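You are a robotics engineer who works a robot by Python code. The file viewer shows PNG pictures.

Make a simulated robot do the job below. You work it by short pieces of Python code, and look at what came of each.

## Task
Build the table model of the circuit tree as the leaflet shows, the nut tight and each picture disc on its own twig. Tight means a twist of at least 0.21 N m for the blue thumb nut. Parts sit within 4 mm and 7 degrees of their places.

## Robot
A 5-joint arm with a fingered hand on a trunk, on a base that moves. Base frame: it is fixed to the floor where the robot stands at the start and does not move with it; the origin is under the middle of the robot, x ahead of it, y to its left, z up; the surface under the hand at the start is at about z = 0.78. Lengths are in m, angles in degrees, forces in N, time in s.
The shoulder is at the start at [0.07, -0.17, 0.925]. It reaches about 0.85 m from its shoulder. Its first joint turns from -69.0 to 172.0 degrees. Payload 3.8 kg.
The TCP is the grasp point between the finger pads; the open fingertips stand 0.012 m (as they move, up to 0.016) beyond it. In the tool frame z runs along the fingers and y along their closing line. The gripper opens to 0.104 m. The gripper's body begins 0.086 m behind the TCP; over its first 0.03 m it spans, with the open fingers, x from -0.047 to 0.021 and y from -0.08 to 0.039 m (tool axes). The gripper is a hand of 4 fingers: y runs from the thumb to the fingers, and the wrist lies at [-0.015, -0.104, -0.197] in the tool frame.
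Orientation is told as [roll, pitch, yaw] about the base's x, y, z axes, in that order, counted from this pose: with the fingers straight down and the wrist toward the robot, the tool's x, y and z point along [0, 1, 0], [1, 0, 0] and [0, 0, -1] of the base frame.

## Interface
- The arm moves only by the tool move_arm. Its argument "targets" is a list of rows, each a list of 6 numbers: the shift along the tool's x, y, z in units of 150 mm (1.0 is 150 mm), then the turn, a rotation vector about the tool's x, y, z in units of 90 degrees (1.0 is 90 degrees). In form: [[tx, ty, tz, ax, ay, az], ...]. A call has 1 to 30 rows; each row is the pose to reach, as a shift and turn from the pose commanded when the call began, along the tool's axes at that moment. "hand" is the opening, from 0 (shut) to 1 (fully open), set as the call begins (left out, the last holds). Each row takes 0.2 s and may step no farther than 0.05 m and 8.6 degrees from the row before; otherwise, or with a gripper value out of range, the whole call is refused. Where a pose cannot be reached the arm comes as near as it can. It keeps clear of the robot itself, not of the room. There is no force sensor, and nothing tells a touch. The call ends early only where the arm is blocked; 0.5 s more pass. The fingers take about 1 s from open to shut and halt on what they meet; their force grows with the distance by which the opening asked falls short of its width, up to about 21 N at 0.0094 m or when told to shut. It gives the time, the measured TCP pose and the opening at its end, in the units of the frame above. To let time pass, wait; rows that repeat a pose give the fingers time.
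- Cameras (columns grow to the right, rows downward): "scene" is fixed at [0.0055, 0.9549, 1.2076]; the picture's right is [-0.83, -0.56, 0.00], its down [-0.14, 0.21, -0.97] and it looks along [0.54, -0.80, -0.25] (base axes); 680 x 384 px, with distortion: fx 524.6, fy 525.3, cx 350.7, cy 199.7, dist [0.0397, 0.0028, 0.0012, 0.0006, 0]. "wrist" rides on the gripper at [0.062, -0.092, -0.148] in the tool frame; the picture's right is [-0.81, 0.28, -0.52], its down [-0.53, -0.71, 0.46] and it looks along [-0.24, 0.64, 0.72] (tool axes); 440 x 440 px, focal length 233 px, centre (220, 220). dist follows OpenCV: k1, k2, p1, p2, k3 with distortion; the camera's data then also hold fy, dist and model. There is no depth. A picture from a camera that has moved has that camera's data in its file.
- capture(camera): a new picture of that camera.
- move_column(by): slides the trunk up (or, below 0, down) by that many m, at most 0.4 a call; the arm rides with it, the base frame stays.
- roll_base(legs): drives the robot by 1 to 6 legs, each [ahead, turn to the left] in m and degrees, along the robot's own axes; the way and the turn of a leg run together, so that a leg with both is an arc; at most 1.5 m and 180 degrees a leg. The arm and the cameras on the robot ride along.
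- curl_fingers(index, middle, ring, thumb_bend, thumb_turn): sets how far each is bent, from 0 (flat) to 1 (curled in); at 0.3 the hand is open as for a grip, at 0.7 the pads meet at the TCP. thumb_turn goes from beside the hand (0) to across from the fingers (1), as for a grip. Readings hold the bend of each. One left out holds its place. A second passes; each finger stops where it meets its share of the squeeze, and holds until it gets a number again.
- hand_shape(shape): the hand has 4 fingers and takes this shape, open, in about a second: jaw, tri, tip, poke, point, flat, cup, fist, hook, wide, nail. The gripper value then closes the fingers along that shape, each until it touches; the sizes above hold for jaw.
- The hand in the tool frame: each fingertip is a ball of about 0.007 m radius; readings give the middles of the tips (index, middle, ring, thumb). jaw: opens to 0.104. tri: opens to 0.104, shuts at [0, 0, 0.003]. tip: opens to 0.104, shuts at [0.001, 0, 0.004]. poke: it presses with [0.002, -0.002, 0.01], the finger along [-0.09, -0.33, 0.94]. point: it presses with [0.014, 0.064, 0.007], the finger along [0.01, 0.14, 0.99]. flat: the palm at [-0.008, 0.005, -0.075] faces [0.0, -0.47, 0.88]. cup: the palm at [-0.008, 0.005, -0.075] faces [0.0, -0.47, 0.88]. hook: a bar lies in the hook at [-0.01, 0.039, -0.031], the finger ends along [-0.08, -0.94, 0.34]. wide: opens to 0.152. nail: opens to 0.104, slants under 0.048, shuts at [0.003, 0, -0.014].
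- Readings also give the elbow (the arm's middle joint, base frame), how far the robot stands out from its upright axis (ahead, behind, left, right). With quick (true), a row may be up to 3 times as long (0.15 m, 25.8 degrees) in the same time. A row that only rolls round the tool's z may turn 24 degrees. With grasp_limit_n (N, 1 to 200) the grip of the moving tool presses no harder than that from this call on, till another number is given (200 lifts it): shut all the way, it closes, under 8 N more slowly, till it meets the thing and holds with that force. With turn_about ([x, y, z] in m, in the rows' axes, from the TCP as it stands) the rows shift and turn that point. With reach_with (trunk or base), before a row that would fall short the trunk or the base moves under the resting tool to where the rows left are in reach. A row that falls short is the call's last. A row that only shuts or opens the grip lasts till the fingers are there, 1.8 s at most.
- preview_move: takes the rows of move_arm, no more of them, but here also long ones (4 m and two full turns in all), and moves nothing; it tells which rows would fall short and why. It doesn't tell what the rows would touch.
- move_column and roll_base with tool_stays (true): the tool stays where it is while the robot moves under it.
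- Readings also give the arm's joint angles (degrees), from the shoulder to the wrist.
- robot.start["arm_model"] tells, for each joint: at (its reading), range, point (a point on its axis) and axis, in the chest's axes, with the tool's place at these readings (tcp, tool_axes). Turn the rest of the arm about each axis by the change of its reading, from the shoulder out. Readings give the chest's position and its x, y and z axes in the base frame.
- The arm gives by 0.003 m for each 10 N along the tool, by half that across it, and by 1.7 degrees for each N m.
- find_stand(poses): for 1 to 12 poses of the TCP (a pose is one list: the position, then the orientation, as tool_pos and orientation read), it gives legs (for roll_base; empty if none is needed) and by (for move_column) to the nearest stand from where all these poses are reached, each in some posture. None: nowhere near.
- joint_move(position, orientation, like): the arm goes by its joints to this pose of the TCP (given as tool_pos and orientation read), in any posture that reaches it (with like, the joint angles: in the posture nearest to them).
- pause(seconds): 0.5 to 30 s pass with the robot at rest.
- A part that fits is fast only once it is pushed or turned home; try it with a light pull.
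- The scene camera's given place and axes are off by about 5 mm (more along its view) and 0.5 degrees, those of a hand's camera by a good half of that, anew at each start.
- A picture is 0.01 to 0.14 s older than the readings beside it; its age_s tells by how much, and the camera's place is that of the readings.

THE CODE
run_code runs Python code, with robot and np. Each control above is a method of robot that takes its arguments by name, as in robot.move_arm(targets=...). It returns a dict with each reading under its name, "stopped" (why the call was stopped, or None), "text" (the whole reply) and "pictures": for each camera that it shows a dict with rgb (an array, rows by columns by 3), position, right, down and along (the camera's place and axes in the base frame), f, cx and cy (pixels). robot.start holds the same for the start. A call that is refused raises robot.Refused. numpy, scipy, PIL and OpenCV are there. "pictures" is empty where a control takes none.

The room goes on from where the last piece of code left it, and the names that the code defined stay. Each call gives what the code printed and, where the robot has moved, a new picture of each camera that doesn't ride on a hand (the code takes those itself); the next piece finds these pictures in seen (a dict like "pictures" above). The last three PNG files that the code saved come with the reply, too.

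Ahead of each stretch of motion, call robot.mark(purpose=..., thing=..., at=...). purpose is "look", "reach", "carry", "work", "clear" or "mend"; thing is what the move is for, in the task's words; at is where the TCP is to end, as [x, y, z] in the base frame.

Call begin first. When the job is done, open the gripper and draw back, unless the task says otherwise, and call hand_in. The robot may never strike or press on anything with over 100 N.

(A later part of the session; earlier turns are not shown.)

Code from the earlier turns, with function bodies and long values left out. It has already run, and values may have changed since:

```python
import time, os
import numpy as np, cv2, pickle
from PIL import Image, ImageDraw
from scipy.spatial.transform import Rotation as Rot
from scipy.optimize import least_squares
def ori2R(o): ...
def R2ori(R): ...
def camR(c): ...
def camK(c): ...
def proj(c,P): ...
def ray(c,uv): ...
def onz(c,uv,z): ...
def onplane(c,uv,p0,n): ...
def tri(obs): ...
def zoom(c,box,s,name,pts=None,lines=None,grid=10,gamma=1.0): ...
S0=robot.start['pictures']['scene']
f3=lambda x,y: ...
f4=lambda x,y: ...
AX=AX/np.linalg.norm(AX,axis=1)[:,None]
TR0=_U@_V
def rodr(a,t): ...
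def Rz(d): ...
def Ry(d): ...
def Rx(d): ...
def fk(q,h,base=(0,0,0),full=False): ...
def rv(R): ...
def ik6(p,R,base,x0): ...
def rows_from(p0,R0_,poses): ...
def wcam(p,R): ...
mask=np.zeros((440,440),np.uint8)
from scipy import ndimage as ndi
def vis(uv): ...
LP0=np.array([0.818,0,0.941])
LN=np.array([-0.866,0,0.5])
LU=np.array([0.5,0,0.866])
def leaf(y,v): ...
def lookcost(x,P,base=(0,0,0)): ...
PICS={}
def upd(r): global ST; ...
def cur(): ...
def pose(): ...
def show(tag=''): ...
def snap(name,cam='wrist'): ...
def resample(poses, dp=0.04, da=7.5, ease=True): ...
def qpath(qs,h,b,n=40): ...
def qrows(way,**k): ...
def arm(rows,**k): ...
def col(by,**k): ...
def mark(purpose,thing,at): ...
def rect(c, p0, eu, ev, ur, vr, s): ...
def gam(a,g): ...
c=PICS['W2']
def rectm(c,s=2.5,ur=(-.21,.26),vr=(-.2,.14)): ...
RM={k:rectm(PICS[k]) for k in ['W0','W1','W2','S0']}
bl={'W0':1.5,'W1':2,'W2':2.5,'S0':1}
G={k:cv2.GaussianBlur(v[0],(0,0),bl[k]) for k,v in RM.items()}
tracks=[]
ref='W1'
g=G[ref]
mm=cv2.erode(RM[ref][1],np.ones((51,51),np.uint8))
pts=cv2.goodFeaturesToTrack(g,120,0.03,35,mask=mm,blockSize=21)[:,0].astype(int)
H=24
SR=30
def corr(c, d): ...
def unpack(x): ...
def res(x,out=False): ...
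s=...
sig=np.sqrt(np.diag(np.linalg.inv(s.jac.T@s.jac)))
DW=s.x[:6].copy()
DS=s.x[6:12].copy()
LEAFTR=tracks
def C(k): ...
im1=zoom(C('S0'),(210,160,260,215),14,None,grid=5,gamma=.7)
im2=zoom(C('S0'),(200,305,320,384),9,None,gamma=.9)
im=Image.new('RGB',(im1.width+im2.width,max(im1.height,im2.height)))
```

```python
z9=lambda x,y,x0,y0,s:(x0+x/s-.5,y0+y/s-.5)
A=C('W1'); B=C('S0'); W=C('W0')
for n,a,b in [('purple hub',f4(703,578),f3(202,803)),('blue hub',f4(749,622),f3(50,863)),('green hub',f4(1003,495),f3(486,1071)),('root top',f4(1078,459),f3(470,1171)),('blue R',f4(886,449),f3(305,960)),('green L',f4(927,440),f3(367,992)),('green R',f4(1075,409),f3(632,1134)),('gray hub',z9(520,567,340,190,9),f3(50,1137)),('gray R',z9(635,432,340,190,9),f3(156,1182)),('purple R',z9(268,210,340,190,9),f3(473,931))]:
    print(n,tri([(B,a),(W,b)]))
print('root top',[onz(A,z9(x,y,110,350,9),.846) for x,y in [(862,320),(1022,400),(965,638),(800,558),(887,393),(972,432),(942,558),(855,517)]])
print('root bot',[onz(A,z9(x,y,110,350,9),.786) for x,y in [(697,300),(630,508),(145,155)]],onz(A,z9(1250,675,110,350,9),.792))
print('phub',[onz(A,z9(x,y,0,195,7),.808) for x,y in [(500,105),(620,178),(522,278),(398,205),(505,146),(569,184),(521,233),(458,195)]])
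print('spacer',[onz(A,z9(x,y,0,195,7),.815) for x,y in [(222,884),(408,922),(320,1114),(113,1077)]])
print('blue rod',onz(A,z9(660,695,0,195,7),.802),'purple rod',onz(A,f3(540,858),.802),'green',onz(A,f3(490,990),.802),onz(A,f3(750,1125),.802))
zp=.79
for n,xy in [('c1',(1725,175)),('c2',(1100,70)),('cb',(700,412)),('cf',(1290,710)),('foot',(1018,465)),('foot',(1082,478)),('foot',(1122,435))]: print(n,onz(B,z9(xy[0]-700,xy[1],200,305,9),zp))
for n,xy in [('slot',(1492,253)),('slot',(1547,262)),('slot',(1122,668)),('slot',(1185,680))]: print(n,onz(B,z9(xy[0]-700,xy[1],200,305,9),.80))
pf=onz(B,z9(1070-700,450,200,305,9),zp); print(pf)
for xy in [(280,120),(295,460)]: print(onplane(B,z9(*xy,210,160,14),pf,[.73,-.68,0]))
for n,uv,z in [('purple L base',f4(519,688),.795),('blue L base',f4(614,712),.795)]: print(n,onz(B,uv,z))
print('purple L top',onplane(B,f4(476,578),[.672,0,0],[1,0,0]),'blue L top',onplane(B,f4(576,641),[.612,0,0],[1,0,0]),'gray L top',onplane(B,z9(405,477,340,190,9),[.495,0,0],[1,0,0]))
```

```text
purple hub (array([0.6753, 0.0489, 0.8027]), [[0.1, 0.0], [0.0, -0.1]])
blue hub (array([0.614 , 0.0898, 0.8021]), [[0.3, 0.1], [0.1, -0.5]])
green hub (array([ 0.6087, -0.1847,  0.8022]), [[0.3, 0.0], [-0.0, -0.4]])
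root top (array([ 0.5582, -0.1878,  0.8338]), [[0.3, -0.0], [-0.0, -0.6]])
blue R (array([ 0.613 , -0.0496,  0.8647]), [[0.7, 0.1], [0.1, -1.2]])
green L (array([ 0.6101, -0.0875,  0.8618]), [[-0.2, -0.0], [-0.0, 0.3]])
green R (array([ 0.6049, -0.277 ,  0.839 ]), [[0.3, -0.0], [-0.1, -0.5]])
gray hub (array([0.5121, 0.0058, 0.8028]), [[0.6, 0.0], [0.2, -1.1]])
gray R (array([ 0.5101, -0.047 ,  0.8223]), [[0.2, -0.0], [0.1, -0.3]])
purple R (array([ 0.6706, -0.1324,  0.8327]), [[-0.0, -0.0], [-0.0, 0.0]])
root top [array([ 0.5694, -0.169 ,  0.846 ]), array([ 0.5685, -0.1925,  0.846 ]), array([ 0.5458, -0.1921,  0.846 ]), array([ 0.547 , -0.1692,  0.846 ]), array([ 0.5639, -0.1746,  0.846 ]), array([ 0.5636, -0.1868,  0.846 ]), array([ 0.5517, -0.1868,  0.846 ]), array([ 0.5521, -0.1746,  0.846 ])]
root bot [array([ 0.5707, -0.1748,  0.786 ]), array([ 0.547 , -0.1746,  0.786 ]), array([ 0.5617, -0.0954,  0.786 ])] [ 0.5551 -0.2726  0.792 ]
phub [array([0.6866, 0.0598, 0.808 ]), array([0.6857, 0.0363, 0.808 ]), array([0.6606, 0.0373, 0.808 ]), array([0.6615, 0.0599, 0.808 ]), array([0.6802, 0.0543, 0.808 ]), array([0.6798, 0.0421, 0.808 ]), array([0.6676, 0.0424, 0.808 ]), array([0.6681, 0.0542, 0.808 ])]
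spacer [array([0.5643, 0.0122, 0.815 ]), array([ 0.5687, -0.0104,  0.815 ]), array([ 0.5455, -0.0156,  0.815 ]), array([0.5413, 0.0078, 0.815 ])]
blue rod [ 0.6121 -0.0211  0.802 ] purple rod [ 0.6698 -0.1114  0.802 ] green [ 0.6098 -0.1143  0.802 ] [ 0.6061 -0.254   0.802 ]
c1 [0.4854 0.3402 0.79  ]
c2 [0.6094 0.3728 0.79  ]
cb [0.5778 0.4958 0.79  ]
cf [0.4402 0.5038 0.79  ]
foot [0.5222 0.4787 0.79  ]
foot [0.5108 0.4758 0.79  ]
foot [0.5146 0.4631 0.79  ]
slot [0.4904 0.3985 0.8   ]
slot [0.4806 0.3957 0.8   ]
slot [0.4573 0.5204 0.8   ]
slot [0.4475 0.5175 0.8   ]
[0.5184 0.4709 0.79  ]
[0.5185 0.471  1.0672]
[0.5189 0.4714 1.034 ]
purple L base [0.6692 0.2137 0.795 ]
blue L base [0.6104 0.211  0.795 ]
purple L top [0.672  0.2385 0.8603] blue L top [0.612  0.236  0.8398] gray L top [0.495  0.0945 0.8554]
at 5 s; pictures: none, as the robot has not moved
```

```python
lib4 = r'''
from scipy import ndimage as ndi
I3=np.eye(3)
_BE=[(0,1),(2,3),(4,5),(6,7),(0,2),(1,3),(4,6),(5,7),(0,4),(1,5),(2,6),(3,7)]
_SG=np.array([[x,y,z] for x in(-1,1) for y in(-1,1) for z in(-1,1)],float)
class M:
    def __init__(s): s.segs=[]; s.boxes=[]; s.cyls=[]
    def box(s,c,h,R=I3,edges=range(12),occ=True):
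        c=np.array(c,float);h=np.array(h,float); V=c+(_SG*h)@R.T
        for i in edges: s.segs.append(V[list(_BE[i])])
        if occ: s.boxes.append((c,R,h))
    def tube(s,c,a,b,z0,z1,floor=None,inner=(0,1),ay=None,by=None):
        ay=ay or a; by=by or b
        cc=np.array([c[0],c[1],(z0+z1)/2]); hz=(z1-z0)/2
        s.box(cc,[a,ay,hz],occ=False)
        e=([5,7,9,11] if 1 in inner else [])+([4,6,8,10] if 0 in inner and floor is None else [])
        s.box(cc,[b,by,hz],edges=e,occ=False)
        for g in(-1,1):
            s.boxes.append((cc+[g*(a+b)/2,0,0],I3,np.array([(a-b)/2,ay,hz])))
            s.boxes.append((cc+[0,g*(ay+by)/2,0],I3,np.array([a,(ay-by)/2,hz])))
        if floor: s.boxes.append((np.array([c[0],c[1],z0+floor/2]),I3,np.array([a,ay,floor/2])))
    def rod(s,a,b,w,t=None):
        a=np.array([0,a[0],a[1]],float); b=np.array([0,b[0],b[1]],float); d=b-a; L=np.linalg.norm(d); d/=L
        R=np.array([[1,0,0],d,np.cross([1,0,0],d)]).T
        s.box((a+b)/2,[w/2,L/2,(t or w)/2],R,edges=[4,5,6,7])
    def cyl(s,c,R,r,hl,cam,n=40,ends=(-1,1),sil=True,occ=True):
        c=np.array(c,float); t=np.linspace(0,2*np.pi,n+1); rr=r*(1+(1/np.cos(np.pi/n)-1)*.9)
        for g in ends:
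            V=c+np.c_[rr*np.cos(t),rr*np.sin(t),np.full(n+1,g*hl)]@R.T
            s.segs+=list(np.stack([V[:-1],V[1:]],1))
        if sil:
            v=R.T@(cam-c); d=np.hypot(v[0],v[1]); ph=np.arctan2(v[1],v[0]); dl=np.arccos(min(1,r/d))
            for g in(-1,1):
                x,y=r*np.cos(ph+g*dl),r*np.sin(ph+g*dl); s.segs.append(c+np.array([[x,y,-hl],[x,y,hl]])@R.T)
        if occ: s.cyls.append((c,R,r,hl))
def hidden(X,cam,m,eps=.00012):
    D=cam-X; L=np.linalg.norm(D,axis=1); D=D/L[:,None]; hid=np.zeros(len(X),bool)
    for c,R,h in m.boxes:
        o=(X-c)@R; d=D@R; d=np.where(np.abs(d)<1e-9,1e-9,d); hh=h-eps
        t1=(-hh-o)/d; t2=(hh-o)/d; a=np.minimum(t1,t2).max(1); b=np.maximum(t1,t2).min(1)
        hid|=(b>np.maximum(a,0))&(a<L)
    for c,R,r,hl in m.cyls:
        o=(X-c)@R; d=D@R; d=np.where(np.abs(d)<1e-9,1e-9,d); A=d[:,0]**2+d[:,1]**2; B=o[:,0]*d[:,0]+o[:,1]*d[:,1]; Cq=o[:,0]**2+o[:,1]**2-(r-eps)**2
        q=B*B-A*Cq; ok=q>0; sq=np.sqrt(np.maximum(q,0)); t1=(-(hl-eps)-o[:,2])/d[:,2]; t2=((hl-eps)-o[:,2])/d[:,2]
        a=np.maximum((-B-sq)/A,np.minimum(t1,t2)); b=np.minimum((-B+sq)/A,np.maximum(t1,t2))
        hid|=ok&(b>np.maximum(a,0))&(a<L)
    return hid
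RXAX=np.array([[0,0,1],[0,1,0],[-1,0,0.]])
def model(kind,P,cam):
    m=M(); g=lambda k:P[k]/1000
    if kind=='root':
        m.tube((0,0),g('a'),g('b'),0,g('root.h'))
        for s_ in(-1,1):
            m.rod((s_*.011,g('root.z0')),(s_*g('root.y1'),g('root.z1')),g('root.w'),g('root.t'))
            m.boxes.append((np.array([0,s_*.028,.012]),I3,np.array([.003,.016,.012])))
    elif kind in('spT','spS'): m.tube((0,0),g('a'),g('b'),0,g(kind+'.h'))
    elif kind in('purple','blue','green','gray'):
        hh=g('hub.h'); m.tube((0,0),g('a'),g('b'),0,hh); w=g('rod.w'); zr=g('rod.z')
        for s_,n in((1,'L'),(-1,'R')):
            y1,y2,zt=g(kind+n+'.y1'),g(kind+n+'.y2'),g(kind+n+'.z'); z2=zr+y2-y1; zb=zt-g('sock.h')
            m.rod((s_*g('a'),zr),(s_*y1,zr),w); m.rod((s_*y1,zr),(s_*y2,z2),w); m.rod((s_*y2,z2),(s_*y2,max(zb,z2+.0005)),w)
            m.tube((0,s_*y2),g('sock.a'),g('sock.b'),zb,zt,floor=.002)
    elif kind=='stand':
        H=g('post.h'); m.box((0,0,H/2),(g('post.a'),g('post.a'),H/2)); L=g('stud.h')
        m.cyl((0,0,H+L/2),I3,g('stud.r'),L/2,cam,n=12,ends=(1,))
        m.box((g('plate.x'),0,-g('plate.t')/2),(g('plate.a'),g('plate.b'),g('plate.t')/2))
        m.tube((g('slot.x'),0),g('slot.a'),g('slot.ai'),0,g('slot.h'),floor=.001,ay=g('slot.b'),by=g('slot.bi'))
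    elif kind.startswith('d_'):   # origin: centre of the disc; x is its axis
        r=g(kind+'.r'); m.cyl((0,0,0),RXAX,r,g('disc.t')/2,cam)
        if kind=='d_book': m.box((0,0,-r-g('foot.h')/2+.001),(g('foot.a'),g('foot.a'),g('foot.h')/2+.001))
        else: m.box((0,0,-r-g('peg.h')/2+.001),(g('peg.a'),g('peg.a'),g('peg.h')/2+.001))
    elif kind=='holder': m.tube((0,0),g('hold.a'),g('sock.b'),0,g('hold.h'),floor=.002)
    elif kind=='nut':
        m.cyl((0,0,g('nut.h')/2),I3,g('nut.r'),g('nut.h')/2,cam); m.cyl((0,0,g('nut.h')/2),I3,g('nut.ri'),g('nut.h')/2,cam,n=12,ends=(1,),sil=False,occ=False)
    elif kind=='sign': m.box((0,0,g('sign.h')/2),(g('sign.t')/2,g('sign.l')/2,g('sign.h')/2))
    else: return EXTRA[kind](m,P,cam)
    return m
EXTRA={}
PK=['x','y','z','rx','ry','rz']
def setpose(P,n,v):
    for k,x in zip(PK,v): P[n+'.'+k]=float(x)
def getv(P,n): return np.array([P.get(n+'.'+k,0.) for k in PK])
def v2T(v): return np.array(v[:3])/1000,Rz(v[5])@Ry(v[4])@Rx(v[3])
def T2v(p,R): return np.r_[np.array(p)*1000,Rot.from_matrix(R).as_euler('xyz',degrees=True)]
def getT(P,n): return v2T(getv(P,n))
def corr(c,d):
    Mx=camR(c); o=dict(c); o['position']=np.array(c['position'])+Mx.T@d[:3]
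    M2=Rot.from_rotvec(np.radians(d[3:6])).as_matrix().T@Mx; o['right'],o['down'],o['along']=M2; return o
_SC=np.array([.001]*3+[1]*3)
def C(k,P=None):
    P=P or PP; c=PICS[k]
    o=corr(c,getv(P,'cam_'+c['cam'])*_SC)
    if c['cam']=='wrist': o=corr(o,getv(P,'pic_'+k)*_SC)
    return o
def inst_world(P,inst,cam):
    kind,n=inst[:2]; p,R=getT(P,n)
    m=model(kind,P,R.T@(cam-p)); return m,p,R
def scene_occ(P,insts,cam):
    o=M()
    for it in insts:
        m,p,R=inst_world(P,it,cam)
        o.boxes+=[(p+R@c,R@r,h) for c,r,h in m.boxes]; o.cyls+=[(p+R@c,R@r,a,b) for c,r,a,b in m.cyls]
    return o
def samples(P,k,inst,occ,step=1.5):
    c=C(k,P); m,p,R=inst_world(P,inst,c['position']); Sg=np.array(m.segs)@R.T+p
    dep=(Sg-c['position'])@c['along']; 
    L=np.linalg.norm(proj(c,Sg[:,0])-proj(c,Sg[:,1]),axis=1); ii=[];tt=[]
    for i,l in enumerate(L):
        if dep[i].max()<.03: continue
        l=min(l,400)
        if l<5: t=np.array([.5])
        else: t=np.linspace(1.5/l,1-1.5/l,max(2,min(int(l/step),int(16+l/8))))
        ii+=[i]*len(t); tt+=list(t)
    ii=np.array(ii,int);tt=np.array(tt)
    if not len(ii): return ii,tt,np.zeros((0,2)),np.zeros((0,2))
    X=Sg[ii,0]+(Sg[ii,1]-Sg[ii,0])*tt[:,None]
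    uv=proj(c,X); H,W=c['rgb'].shape[:2]
    ok=(uv[:,0]>2)&(uv[:,1]>2)&(uv[:,0]<W-3)&(uv[:,1]<H-3)&((X-c['position'])@c['along']>.03)&~hidden(X,c['position'],occ)
    if c.get('mask') is not None:
        u=np.clip(np.round(uv).astype(int),0,[W-1,H-1]); ok&=c['mask'][u[:,1],u[:,0]]==0
    d=Sg[ii,1]-Sg[ii,0]; d/=np.linalg.norm(d,axis=1)[:,None]+1e-12; tg=proj(c,X+d*1e-4)-uv; tg/=np.linalg.norm(tg,axis=1)[:,None]+1e-12
    return ii[ok],tt[ok],uv[ok],tg[ok]
def feat(c):
    if '_f' not in c:
        y=cv2.cvtColor(c['rgb'].astype(np.float32)/255,cv2.COLOR_RGB2YCrCb); c['_f']=y*np.array([1,.7,.7],np.float32)*255
    return c['_f']
def search(c,uv,tg,w,thr=4):
    F=feat(c); n=np.c_[-tg[:,1],tg[:,0]]; s=np.arange(-w-1,w+1.01,.125); prof=0
    for a in(-.8,0,.8):
        Q=(uv+tg*a)[:,None]+n[:,None]*s[None,:,None]; Q=Q.astype(np.float32)
        prof=prof+cv2.remap(F,Q[...,0],Q[...,1],cv2.INTER_CUBIC,borderMode=cv2.BORDER_REPLICATE)/3
    g=np.linalg.norm(ndi.gaussian_filter1d(prof,3.5,axis=1,order=1,mode='nearest'),axis=2)*8
    mx=(g[:,1:-1]>=g[:,2:])&(g[:,1:-1]>g[:,:-2])&(np.abs(s[1:-1])<=w)
    sc=np.where(mx,np.sqrt(g[:,1:-1])*np.exp(-(s[1:-1]/(.8*w))**2),0); j=sc.argmax(1)+1; r=np.arange(len(uv))
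    gg=g[r,j]; den=g[r,j-1]-2*gg+g[r,j+1]; off=s[j]+.125*np.clip(.5*(g[r,j-1]-g[r,j+1])/np.where(den==0,1,den),-1,1)
    ok=(sc.max(1)>0)&(gg>thr); return uv+n*off[:,None],n,ok,np.minimum(1,gg/20)
class Rec(dict):
    def __init__(s,d): super().__init__(d); s.used=set()
    def __getitem__(s,k): s.used.add(k); return dict.__getitem__(s,k)
    def get(s,k,d=None): s.used.add(k); return dict.get(s,k,d)
def solve(P,blocks,free,mean,it=6):
    ks=list(free); sg=np.array([free[k] for k in ks]); ix={k:i for i,k in enumerate(ks)}
    for k in ks: P.setdefault(k,0.)
    deps=[]
    for b in blocks:
        r=Rec(P); b(r); deps.append([k for k in r.used if k in ix])
    for _ in range(it):
        A=np.diag(1/sg**2); g=np.array([P[k]-mean.get(k,0.) for k in ks])/sg**2
        for b,dp in zip(blocks,deps):
            r=b(P)
            if not dp or not len(r): continue
            J=np.zeros((len(r),len(dp)))
            for j,k in enumerate(dp):
                v=P[k]; P[k]=v+.01; J[:,j]=(b(P)-r)/.01; P[k]=v
            w=1/(1+(r/getattr(b,'c',1e9))**2); id_=[ix[k] for k in dp]
            A[np.ix_(id_,id_)]+=J.T@(J*w[:,None]); g[id_]+=J.T@(r*w)
        dx=-np.linalg.solve(A,g)
        for k,d in zip(ks,dx): P[k]+=float(d)
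        if np.abs(dx).max()<.01: break
    return dict(zip(ks,np.sqrt(np.diag(np.linalg.inv(A)))))
def edge_blocks(P,views,w,sig=.6):
    bl=[]
    for k,insts in views.items():
        c=C(k,P); occ=scene_occ(P,insts,c['position']); feat(PICS[k])
        for it in insts:
            if len(it)>2: continue
            ii,tt,uv,tg=samples(P,k,it,occ)
            if len(ii)<4: continue
            m,n,ok,wt=search(PICS[k],uv,tg,w)
            # drop samples with another model edge right beside them
            d=uv[:,None]-uv[None]; dn=np.abs((d*n[:,None]).sum(2)); dt=np.abs((d*tg[:,None]).sum(2))
            near=((dn>.3)&(dn<1.3)&(dt<1)&(ii[:,None]!=ii[None])).any(1); wt=wt*np.where(near,.3,1)
            def b(P,k=k,it=it,ii=ii[ok],tt=tt[ok],m=m[ok],n=n[ok],wt=wt[ok]):
                c=C(k,P); mm,p,R=inst_world(P,it,c['position']); Sg=np.array(mm.segs)[ii]@R.T+p
                return ((proj(c,Sg[:,0]+(Sg[:,1]-Sg[:,0])*tt[:,None])-m)*n).sum(1)*wt/sig
            b.c=max(.25,w*.25)/sig; b.name=(k,it[1]); b.sig=sig
            if ok.sum(): bl.append(b)
    return bl
def fit(views,free,ws=(3,2,1.5,1),extra=(),mean=None,P=None,verbose=False):
    P=P or PP; mean={**{k:P.get(k,0.) for k in free},**(mean or {})}
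    for w in ws:
        bl=edge_blocks(P,views,w); sg=solve(P,bl+list(extra),free,mean,it=3)
    if verbose: print([(b.name,len(b(P)),round(float(np.median(np.abs(b(P)))*b.sig),2)) for b in bl])
    return sg
def fp(n,s): return {n+'.'+k:v for k,v in zip(PK,s) if v}
def over(k,insts,box,s,name=None,gamma=.8,P=None,pts=None,grid=10):
    P=P or PP; c=C(k,P); im=zoom(c,box,s,None,gamma=gamma,pts=pts,grid=grid); d=ImageDraw.Draw(im); occ=scene_occ(P,insts,c['position'])
    for it in insts:
        ii,tt,uv,tg=samples(P,k,it,occ,step=1)
        for u,t in zip(uv,tg):
            a=(u-box[:2]+.5)*s; d.line([tuple(a-t*s*.3),tuple(a+t*s*.3)],fill=(255,30,0))
    if name: im.save(name)
    return im
def side(ims,name):
    im=Image.new('RGB',(sum(i.width for i in ims),max(i.height for i in ims))); x=0
    for i in ims: im.paste(i,(x,0)); x+=i.width
    im.save(name)
def around(k,X,r):
    u=np.round(proj(C(k),X)[0]).astype(int); r=np.broadcast_to(r,2); return (int(u[0]-r[0]),int(u[1]-r[1]),int(u[0]+r[0]),int(u[1]+r[1]))
'''
open('lib4.py','w').write(lib4); exec(lib4)
PP={'a':12,'b':6.5,'root.h':50,'root.z0':46,'root.y1':88,'root.z1':5,'root.w':6,'root.t':6,'spT.h':44,'spS.h':28,'hub.h':18,'rod.w':8,'rod.z':9,'sock.h':16,'sock.a':7.5,'sock.b':4.5,
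'post.h':244,'post.a':6,'stud.h':33,'stud.r':4,'plate.x':0,'plate.t':10,'plate.a':64,'plate.b':118,'slot.x':-50,'slot.a':5,'slot.ai':3,'slot.h':10,'slot.b':63,'slot.bi':61}
for n,v in dict(purpleL=(163,186,75),purpleR=(160,182,49),blueL=(118,143,55),blueR=(111,139,80),greenL=(71,97,78),greenR=(70,93,55),grayL=(30,55,55),grayR=(40,53,38)).items():
    for k,x in zip(('y1','y2','z'),v): PP[n+'.'+k]=x
setpose(PP,'cam_wrist',DW/_SC); setpose(PP,'cam_scene',DS/_SC)
for n,v in dict(root0=(558,-187,784,0,0,-2),purple0=(675,49,784,0,0,-1),blue0=(614,90,784,0,0,0),green0=(608.5,-184.5,784,0,0,-1.5),gray0=(512,6,784,0,0,-2),sA=(555.5,-1.5,784,0,0,11),stand=(518.4,470.9,790,0,0,15)).items(): setpose(PP,n,v)
hm=cv2.dilate(mask,np.ones((5,5),np.uint8))
for k in('W0','W1','W2'): PICS[k]['mask']=hm
TR=[('root','root0'),('purple','purple0'),('blue','blue0'),('green','green0'),('gray','gray0'),('spS','sA')]
over('S0',TR,(255,195,440,290),9,'a.png'); over('W0',TR,(0,225,225,440),6,'b.png')
```

```text
at 5 s; pictures: a.png, b.png
```

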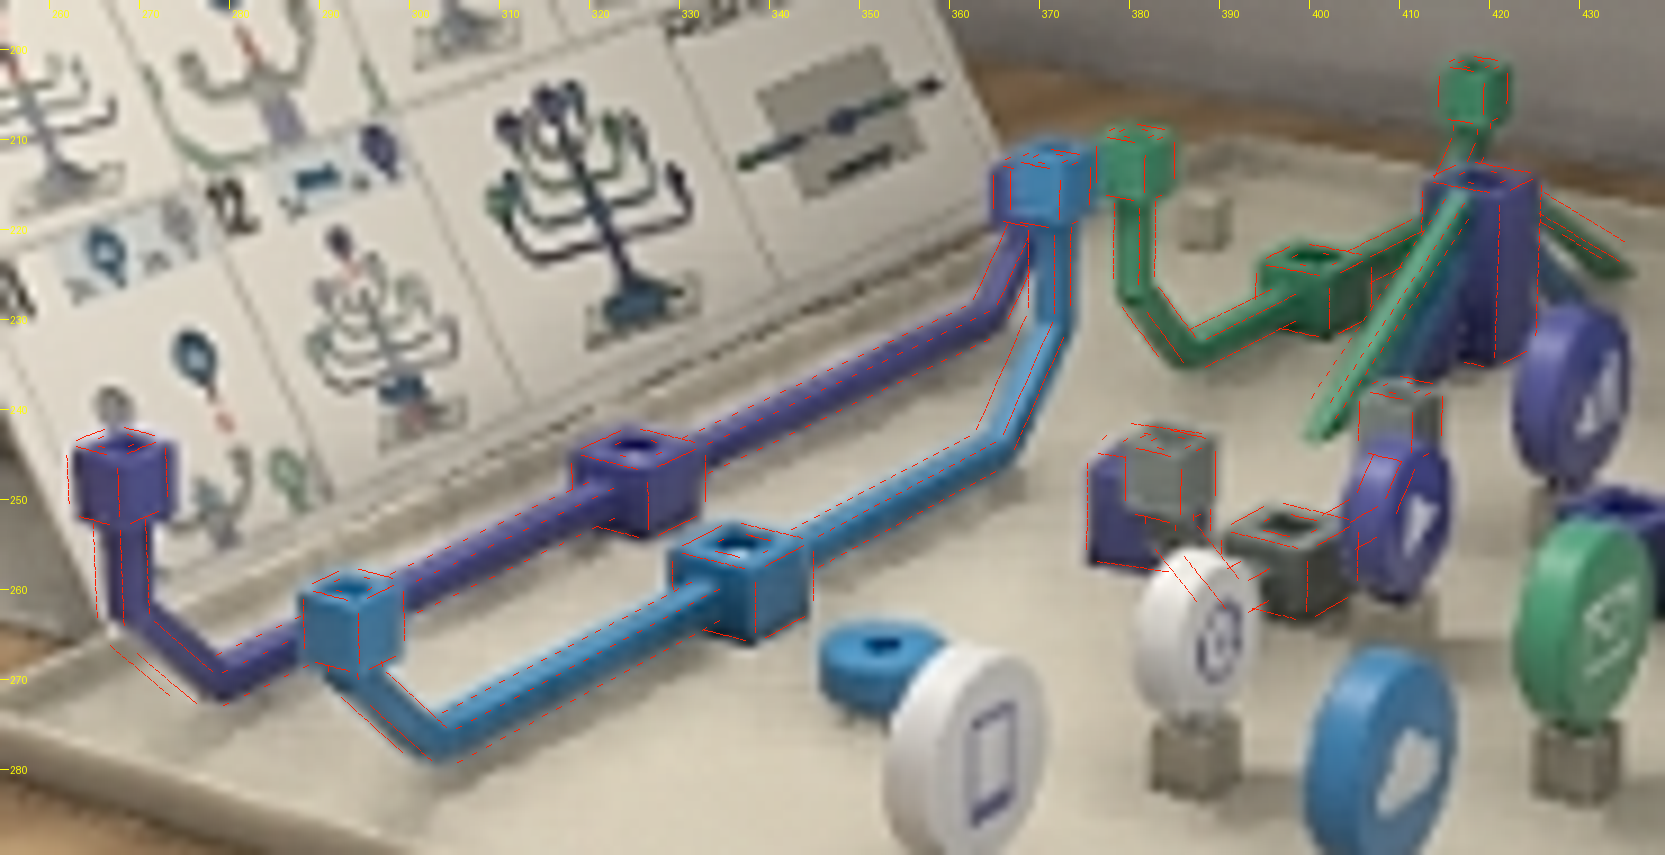

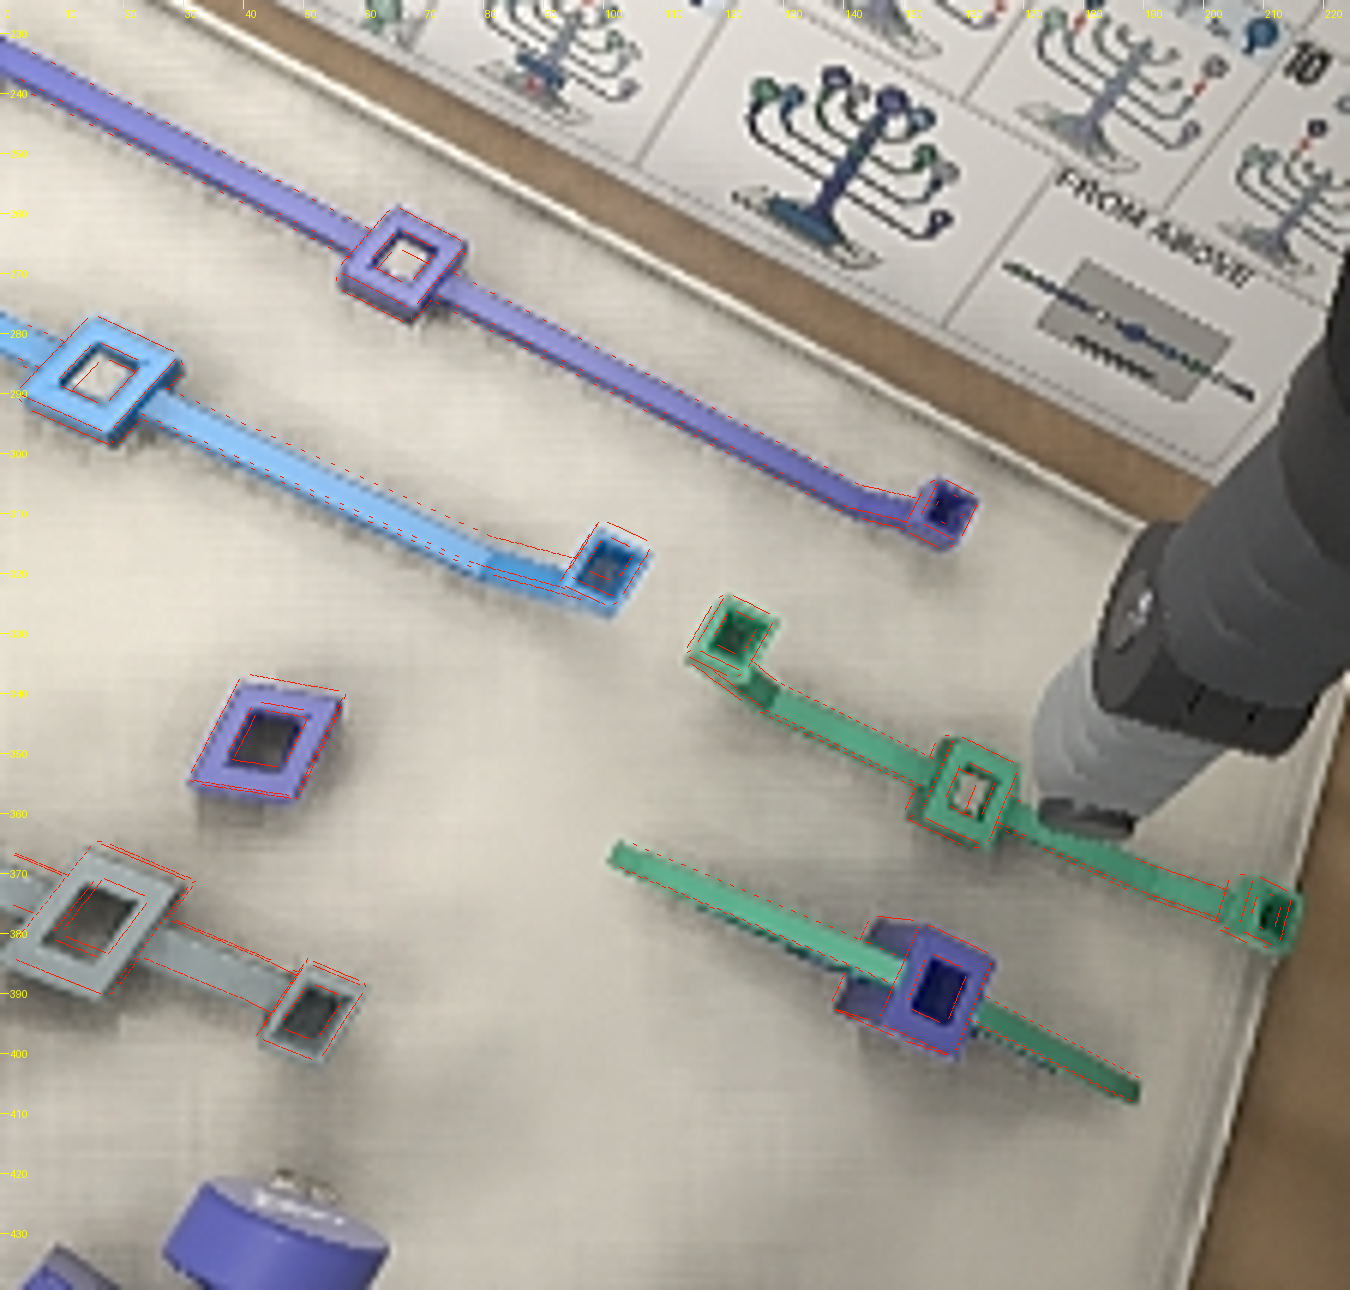

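```python
B=C('S0'); zz=lambda x,y:z9(x,y,340,190,9)
DISC=dict(phone=((200,800),(200,980),110),clock=((432,680),(430,830),88),cloud=((615,805),(615,990),113),mail=((818,668),(812,838),105),person=((995,565),(988,705),84),search=((1147,458),(1141,590),79),play=((632,562),(628,697),82),chart=((806,437),(800,592),90),book=((981,318),(975,474),102))
PP.update({'disc.t':10,'peg.a':4,'peg.h':14,'foot.a':6.5,'foot.h':17,'hold.a':7.5,'hold.h':15,'nut.r':14,'nut.h':10,'nut.ri':4,'sign.t':4,'sign.l':120,'sign.h':28})
for n,(cc,bb,rp) in DISC.items():
    b=onz(B,zz(*bb),.784); nn=b-B['position']; nn[2]=0; c=onplane(B,zz(*cc),b,nn); r=rp/9/525*np.dot(c-B['position'],B['along'])
    print(n,b,c,round(r*1000,1)); PP['d_'+n+'.r']=r*1000; setpose(PP,n+'0',np.r_[c*1000,0,0,0]); setpose(PP,'h_'+n,np.r_[b*1000,0,0,0])
for n,uv,z,yaw in [('sT',(512,948),.828,-10),('sB',(862,545),.812,15),('sC',(1177,308),.812,0),('nut0',(117,690),.794,0)]:
    p=onz(B,zz(*uv),z); print(n,p); setpose(PP,n,np.r_[p[:2]*1000,784,0,0,yaw])
a=onz(B,zz(1222,522),.784); b=onz(B,zz(1400,385),.784); print(a,b, onplane(B,zz(1235,385),a,[1,0,0]),onplane(B,zz(1400,283),a,[1,0,0]))
setpose(PP,'sign0',[a[0]*1000,a[1]*1000-63,786,0,0,0])
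DI=[('d_'+n,n+'0') for n in DISC]+[('holder','h_'+n) for n in DISC if n!='book']
ALL=TR+DI+[('spT','sT'),('spS','sB'),('spS','sC'),('nut','nut0'),('sign','sign0'),('stand','stand')]
def leafblock(k):
    ii=[t for t in LEAFTR if k in t]; u1=np.array([t['W1'] for t in ii]); u2=np.array([t[k] for t in ii])
    def b(P):
        c=C('W1',P); v=np.c_[(u1-220)/233,np.ones(len(u1))]@camR(c); n=Rz(P['leaf.rz'])@Ry(P['leaf.ry'])@LN; p0=LP0+LN*P['leaf.d']/1000
        X=c['position']+v*(((p0-c['position'])@n)/(v@n))[:,None]
        return (proj(C(k,P),X)-u2).ravel()/.3
    b.c=1; return b
PP.update({'leaf.d':-8,'leaf.rz':.8,'leaf.ry':.14})
LEAFB=[leafblock(k) for k in('W0','W2','S0')]
CAMFREE={**fp('cam_wrist',[2,2,2,.25,.25,.25]),**fp('cam_scene',[4,4,7,.4,.4,.4]),'leaf.d':20,'leaf.rz':3,'leaf.ry':3}
CAMMEAN={k:0 for k in CAMFREE if k.startswith('cam')}
def picfree(ks): 
    d={}
    for k in ks: d.update(fp('pic_'+k,[.5,.5,.5,.05,.05,.05]))
    return d
free={**CAMFREE,**picfree(['W0','W1','W2'])}
for k in PP:
    if k.split('.')[0] in('a','b','root','spT','spS','hub','rod','sock','post','stud','plate','slot','disc','peg','foot','hold','nut','sign') or k.startswith('d_') or k.split('.')[0][-1] in 'LR' and k[0]!='s': free[k]=2.
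for it in ALL: free.update(fp(it[1],[4,4,1,0,0,8]))
for n in DISC: free[n+'0.z']=4
def tie(a,b,s):
    f=lambda P:np.array([(P[x]-P[y])/s for x,y in zip(a,b)]); return f
flo=[it[1]+'.z' for it in ALL if it[1] not in('stand','sign0') and not it[0].startswith('d_')]
PP['floor']=784.; free['floor']=2
TIES=[tie(flo,['floor']*len(flo),.05),tie([n+'0.'+a for n in DISC if n!='book' for a in('x','y','rz')],['h_'+n+'.'+a for n in DISC if n!='book' for a in('x','y','rz')],.3)]
t0=time.time()
sg=fit({'S0':ALL,'W0':TR+[('d_chart','chart0')],'W1':TR},free,ws=(2.5,2,1.5,1),extra=LEAFB+TIES,mean={**CAMMEAN,**{k:0 for k in free if k.startswith('pic')}},verbose=True); print(time.time()-t0)
print({k:round(float(PP[k]),1) for k in free if k.split('.')[-1] not in PK or k.split('.')[0][-1] in 'LR' or k=='rod.z'})
for it in ALL+[(0,'cam_wrist'),(0,'cam_scene')]:
    if it[0]!='holder': print(it[1],getv(PP,it[1]).round(2),[round(float(sg.get(it[1]+'.'+a,0)),1) for a in PK])
over('S0',ALL,(340,195,520,325),9,'a.png')
```

```text
phone [0.4771 0.2063 0.784 ] [0.4773 0.2064 0.8233] 22.2
clock [0.4753 0.1156 0.784 ] [0.4754 0.1157 0.819 ] 19.1
cloud [0.4048 0.1635 0.784 ] [0.4057 0.164  0.8242] 22.7
mail [0.4041 0.073  0.784 ] [0.4042 0.0731 0.8235] 22.7
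person [ 0.4027 -0.0187  0.784 ] [ 0.4026 -0.0187  0.8186] 19.5
search [ 0.4012 -0.1092  0.784 ] [ 0.4016 -0.1091  0.8185] 19.5
play [0.4746 0.0237 0.784 ] [0.4745 0.0237 0.8176] 19.1
chart [ 0.4708 -0.0609  0.784 ] [ 0.4708 -0.0609  0.8245] 22.2
book [ 0.4701 -0.1661  0.784 ] [ 0.4704 -0.1659  0.8274] 26.9
sT [0.387  0.2407 0.828 ]
sB [ 0.4411 -0.0302  0.812 ]
sC [ 0.4482 -0.2498  0.812 ]
nut0 [0.5631 0.107  0.794 ]
[ 0.4023 -0.1672  0.784 ] [ 0.4014 -0.3016  0.784 ] [ 0.4023 -0.1705  0.8202] [ 0.4023 -0.298   0.8147]
[(('S0', 'root0'), 127, 0.09), (('S0', 'purple0'), 237, 0.08), (('S0', 'blue0'), 294, 0.1), (('S0', 'green0'), 169, 0.09), (('S0', 'gray0'), 107, 0.12), (('S0', 'sA'), 17, 0.11), (('S0', 'phone0'), 69, 0.09), (('S0', 'clock0'), 68, 0.06), (('S0', 'cloud0'), 70, 0.09), (('S0', 'mail0'), 70, 0.1), (('S0', 'person0'), 69, 0.15), (('S0', 'search0'), 66, 0.12), (('S0', 'play0'), 59, 0.17), (('S0', 'chart0'), 67, 0.07), (('S0', 'book0'), 77, 0.08), (('S0', 'h_phone'), 34, 0.06), (('S0', 'h_clock'), 25, 0.04), (('S0', 'h_cloud'), 22, 0.1), (('S0', 'h_mail'), 27, 0.09), (('S0', 'h_person'), 27, 0.09), (('S0', 'h_search'), 24, 0.14), (('S0', 'h_play'), 19, 0.15), (('S0', 'h_chart'), 9, 0.14), (('S0', 'sT'), 77, 0.12), (('S0', 'sB'), 43, 0.14), (('S0', 'sC'), 38, 0.12), (('S0', 'nut0'), 62, 0.07), (('S0', 'sign0'), 61, 0.1), (('S0', 'stand'), 383, 0.08), (('W0', 'root0'), 256, 0.12), (('W0', 'purple0'), 269, 0.1), (('W0', 'blue0'), 257, 0.14), (('W0', 'green0'), 314, 0.09), (('W0', 'gray0'), 245, 0.13), (('W0', 'sA'), 105, 0.12), (('W0', 'chart0'), 33, 0.1), (('W1', 'root0'), 307, 0.11), (('W1', 'purple0'), 336, 0.09), (('W1', 'blue0'), 274, 0.12), (('W1', 'green0'), 342, 0.09), (('W1', 'gray0'), 234, 0.12), (('W1', 'sA'), 167, 0.09)]
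21.73627805709839
{'leaf.d': -6.4, 'a': 12.0, 'b': 6.4, 'root.h': 49.9, 'root.z0': 49.3, 'root.y1': 87.4, 'root.z1': 4.0, 'root.w': 5.9, 'root.t': 0.9, 'spT.h': 43.6, 'spS.h': 26.5, 'hub.h': 19.6, 'rod.w': 7.8, 'rod.z': 9.6, 'sock.h': 17.0, 'sock.a': 7.9, 'sock.b': 5.7, 'post.h': 245.1, 'post.a': 6.0, 'stud.h': 33.0, 'stud.r': 3.7, 'plate.t': 9.8, 'plate.a': 65.2, 'plate.b': 120.1, 'slot.a': 4.2, 'slot.ai': 4.2, 'slot.h': 12.2, 'slot.b': 63.6, 'slot.bi': 60.7, 'purpleL.y1': 160.4, 'purpleL.y2': 182.1, 'purpleL.z': 74.1, 'purpleR.y1': 162.2, 'purpleR.y2': 181.8, 'purpleR.z': 48.6, 'blueL.y1': 115.8, 'blueL.y2': 140.5, 'blueL.z': 53.8, 'blueR.y1': 113.6, 'blueR.y2': 139.5, 'blueR.z': 83.2, 'greenL.y1': 71.1, 'greenL.y2': 96.9, 'greenL.z': 78.8, 'greenR.y1': 70.7, 'greenR.y2': 96.7, 'greenR.z': 54.0, 'grayL.y1': 30.6, 'grayL.y2': 55.8, 'grayL.z': 57.7, 'grayR.y1': 41.2, 'grayR.y2': 55.1, 'grayR.z': 40.0, 'disc.t': 11.0, 'peg.a': 5.0, 'peg.h': 14.3, 'foot.a': 5.9, 'foot.h': 17.6, 'hold.a': 7.3, 'hold.h': 15.5, 'nut.r': 14.5, 'nut.h': 10.5, 'nut.ri': 4.2, 'sign.t': 2.5, 'sign.l': 119.8, 'sign.h': 27.9, 'd_phone.r': 21.4, 'd_clock.r': 17.8, 'd_cloud.r': 21.5, 'd_mail.r': 21.4, 'd_person.r': 17.6, 'd_search.r': 17.9, 'd_play.r': 18.9, 'd_chart.r': 21.1, 'd_book.r': 26.1, 'floor': 783.9}
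root0 [ 557.54 -187.99  783.93    0.      0.     -2.1 ] [0.7, 0.7, 0.2, 0.0, 0.0, 0.1]
purple0 [675.43  49.24 783.93   0.     0.    -1.14] [0.6, 0.6, 0.2, 0.0, 0.0, 0.1]
blue0 [614.14  90.37 783.92   0.     0.    -1.11] [0.6, 0.6, 0.2, 0.0, 0.0, 0.1]
green0 [ 608.48 -185.02  783.93    0.      0.     -1.16] [0.7, 0.7, 0.2, 0.0, 0.0, 0.1]
gray0 [510.67   8.11 783.93   0.     0.    -1.08] [0.6, 0.6, 0.2, 0.0, 0.0, 0.2]
sA [554.37  -1.1  783.93   0.     0.    11.38] [0.6, 0.6, 0.2, 0.0, 0.0, 0.6]
phone0 [477.39 205.21 823.26   0.     0.    -2.47] [0.9, 1.2, 0.7, 0.0, 0.0, 1.2]
clock0 [475.24 115.3  819.63   0.     0.    -1.37] [0.9, 1.2, 0.6, 0.0, 0.0, 1.5]
cloud0 [405.95 162.49 824.16   0.     0.    -1.57] [0.9, 1.4, 0.7, 0.0, 0.0, 1.1]
mail0 [404.25  71.78 823.84   0.     0.    -2.34] [0.8, 1.2, 0.6, 0.0, 0.0, 1.2]
person0 [402.68 -18.61 819.67   0.     0.    -1.25] [0.8, 1.3, 0.7, 0.0, 0.0, 1.6]
search0 [ 400.85 -109.47  819.67    0.      0.     -1.43] [0.9, 1.4, 0.8, 0.0, 0.0, 1.6]
play0 [474.48  23.77 817.86   0.     0.     1.65] [0.9, 1.5, 0.8, 0.0, 0.0, 1.6]
chart0 [470.49 -62.21 824.58   0.     0.    -2.09] [0.7, 0.8, 0.6, 0.0, 0.0, 0.8]
book0 [ 469.79 -166.24  827.28    0.      0.     -2.43] [1.6, 3.5, 1.3, 0.0, 0.0, 1.2]
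sT [388.91 238.73 783.93   0.     0.    -7.88] [1.0, 1.4, 0.2, 0.0, 0.0, 2.4]
sB [440.87 -31.22 783.93   0.     0.     3.37] [1.1, 2.1, 0.2, 0.0, 0.0, 2.2]
sC [ 447.75 -250.24  783.93    0.      0.      6.48] [1.3, 2.7, 0.2, 0.0, 0.0, 3.0]
nut0 [562.84 106.28 783.93   0.     0.    -0.  ] [1.2, 1.4, 0.2, 0.0, 0.0, 8.0]
sign0 [ 404.48 -231.24  786.29    0.      0.     -1.44] [1.4, 3.2, 0.9, 0.0, 0.0, 1.0]
stand [518.07 471.19 790.39   0.     0.    15.13] [1.5, 1.4, 0.9, 0.0, 0.0, 0.2]
cam_wrist [ 2.86  0.43  3.97  0.03 -0.07  0.1 ] [0.6, 0.6, 0.7, 0.1, 0.1, 0.1]
cam_scene [ 2.24  1.49  1.08 -0.41  0.18  0.19] [1.8, 1.3, 1.9, 0.1, 0.1, 0.0]
at 5 s; pictures: a.png
```

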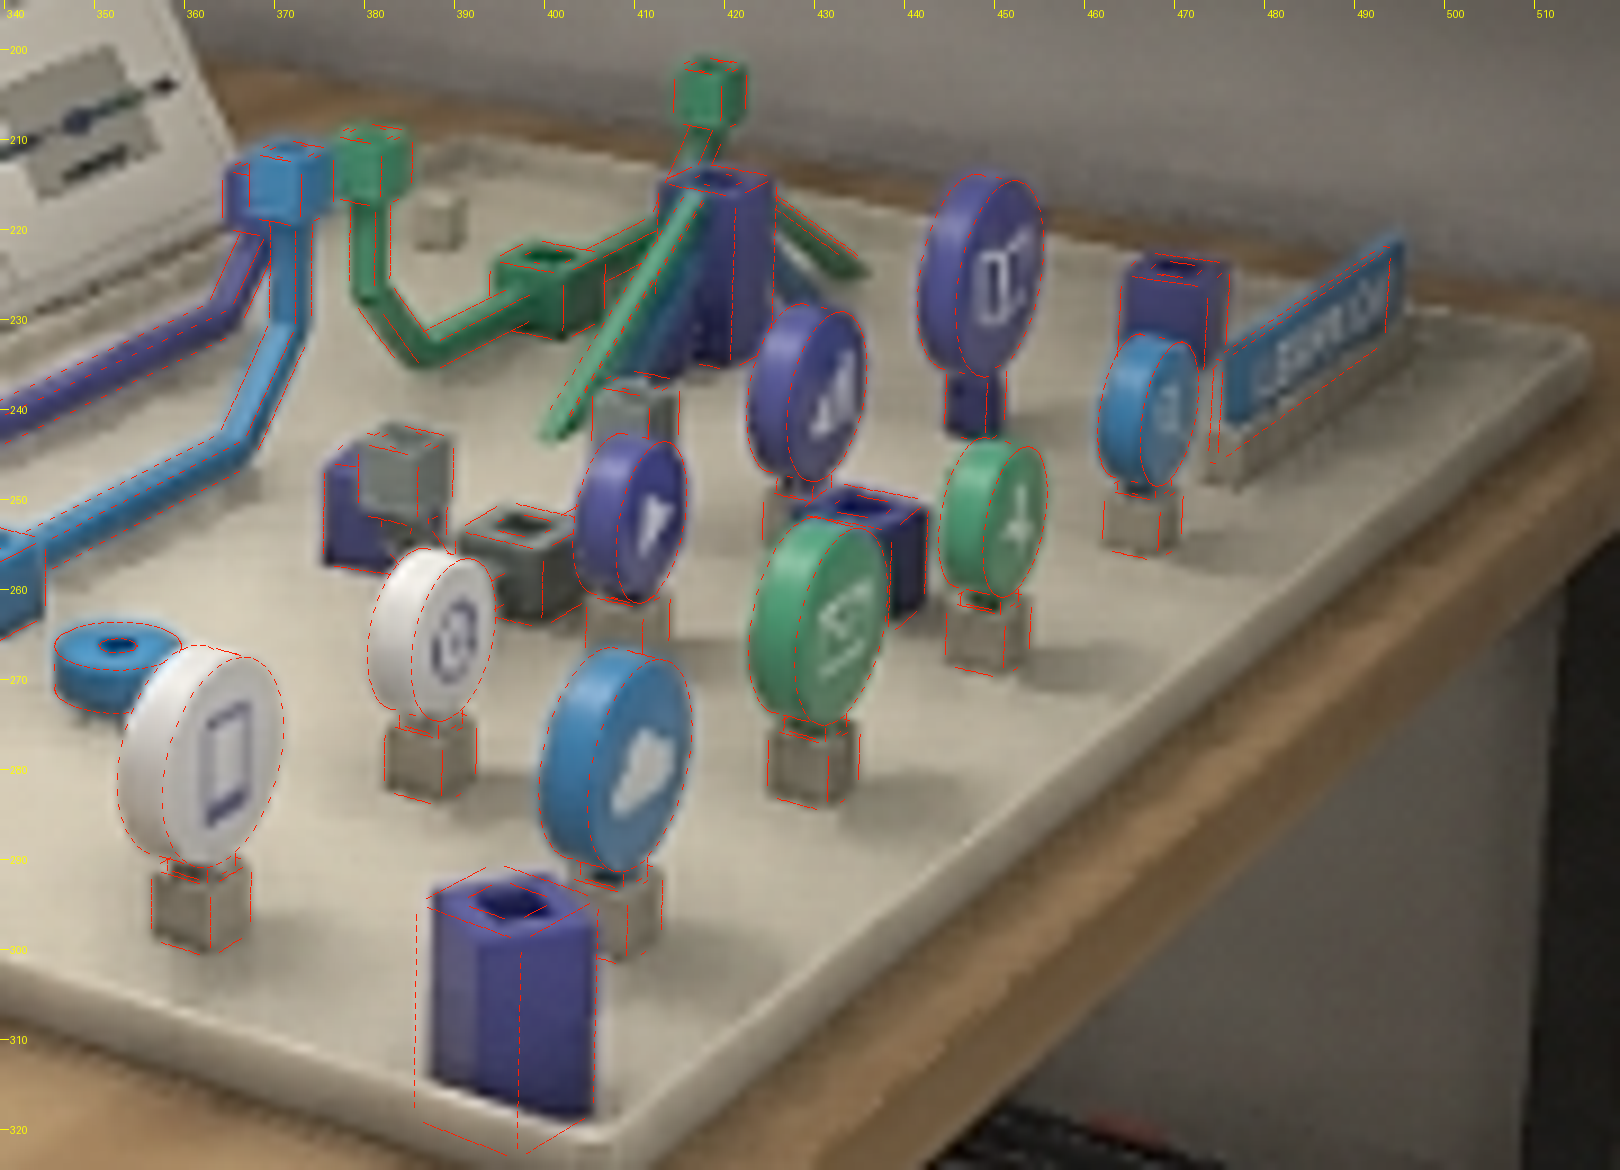

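```python
setpose(PP,'sT',[389,239,783.9,0,0,-30]); PP['spT.h']=42
EXTRA['rim']=lambda m,P,cam:(m.boxes.append((np.zeros(3),I3,np.array([.2,.002,.006]))),m)[1]
setpose(PP,'rim',[555,257.5,787,0,0,-1.1])
print(fit({'S0':[('spT','sT'),('rim','rim',1)]},{**fp('sT',[4,4,0,0,0,10]),'spT.h':3},ws=(2,1.5,1,1)),getv(PP,'sT'),PP['spT.h'])
side([over('S0',[('spT','sT')],(375,280,420,330),12),over('S0',[('stand','stand')],(195,300,325,384),7)],'a.png')
p,R,pts=fk([0,0,0,0,0],0,(0,0,0),True); print(p,R,pts)
print('wrist in tool',R.T@(pts[3]-p),'a in tool',TR0.T@AX[4])
```

```text
{'sT.x': np.float64(0.6610503832587802), 'sT.y': np.float64(1.1937613725666913), 'sT.rz': np.float64(1.1897077156243885), 'spT.h': np.float64(0.6856498216887006)} [388.7963 236.4802 783.9      0.       0.     -40.1716] 41.75799685006322
[ 0.0329 -0.1536 -0.8432] [[-0.0001  0.7987 -0.6017]
 [ 1.     -0.0001 -0.0002]
 [-0.0002 -0.6017 -0.7987]] [[ 0.0681 -0.0993  0.0001]
 [ 0.0681 -0.1685  0.0001]
 [ 0.0978 -0.1685 -0.3394]
 [ 0.0682 -0.1686 -0.6229]
 [ 0.0682 -0.1686 -0.6778]]
wrist in tool [-0.0151 -0.1044 -0.1972] a in tool [-0.      0.6018  0.7986]
at 5 s; pictures: a.png
```

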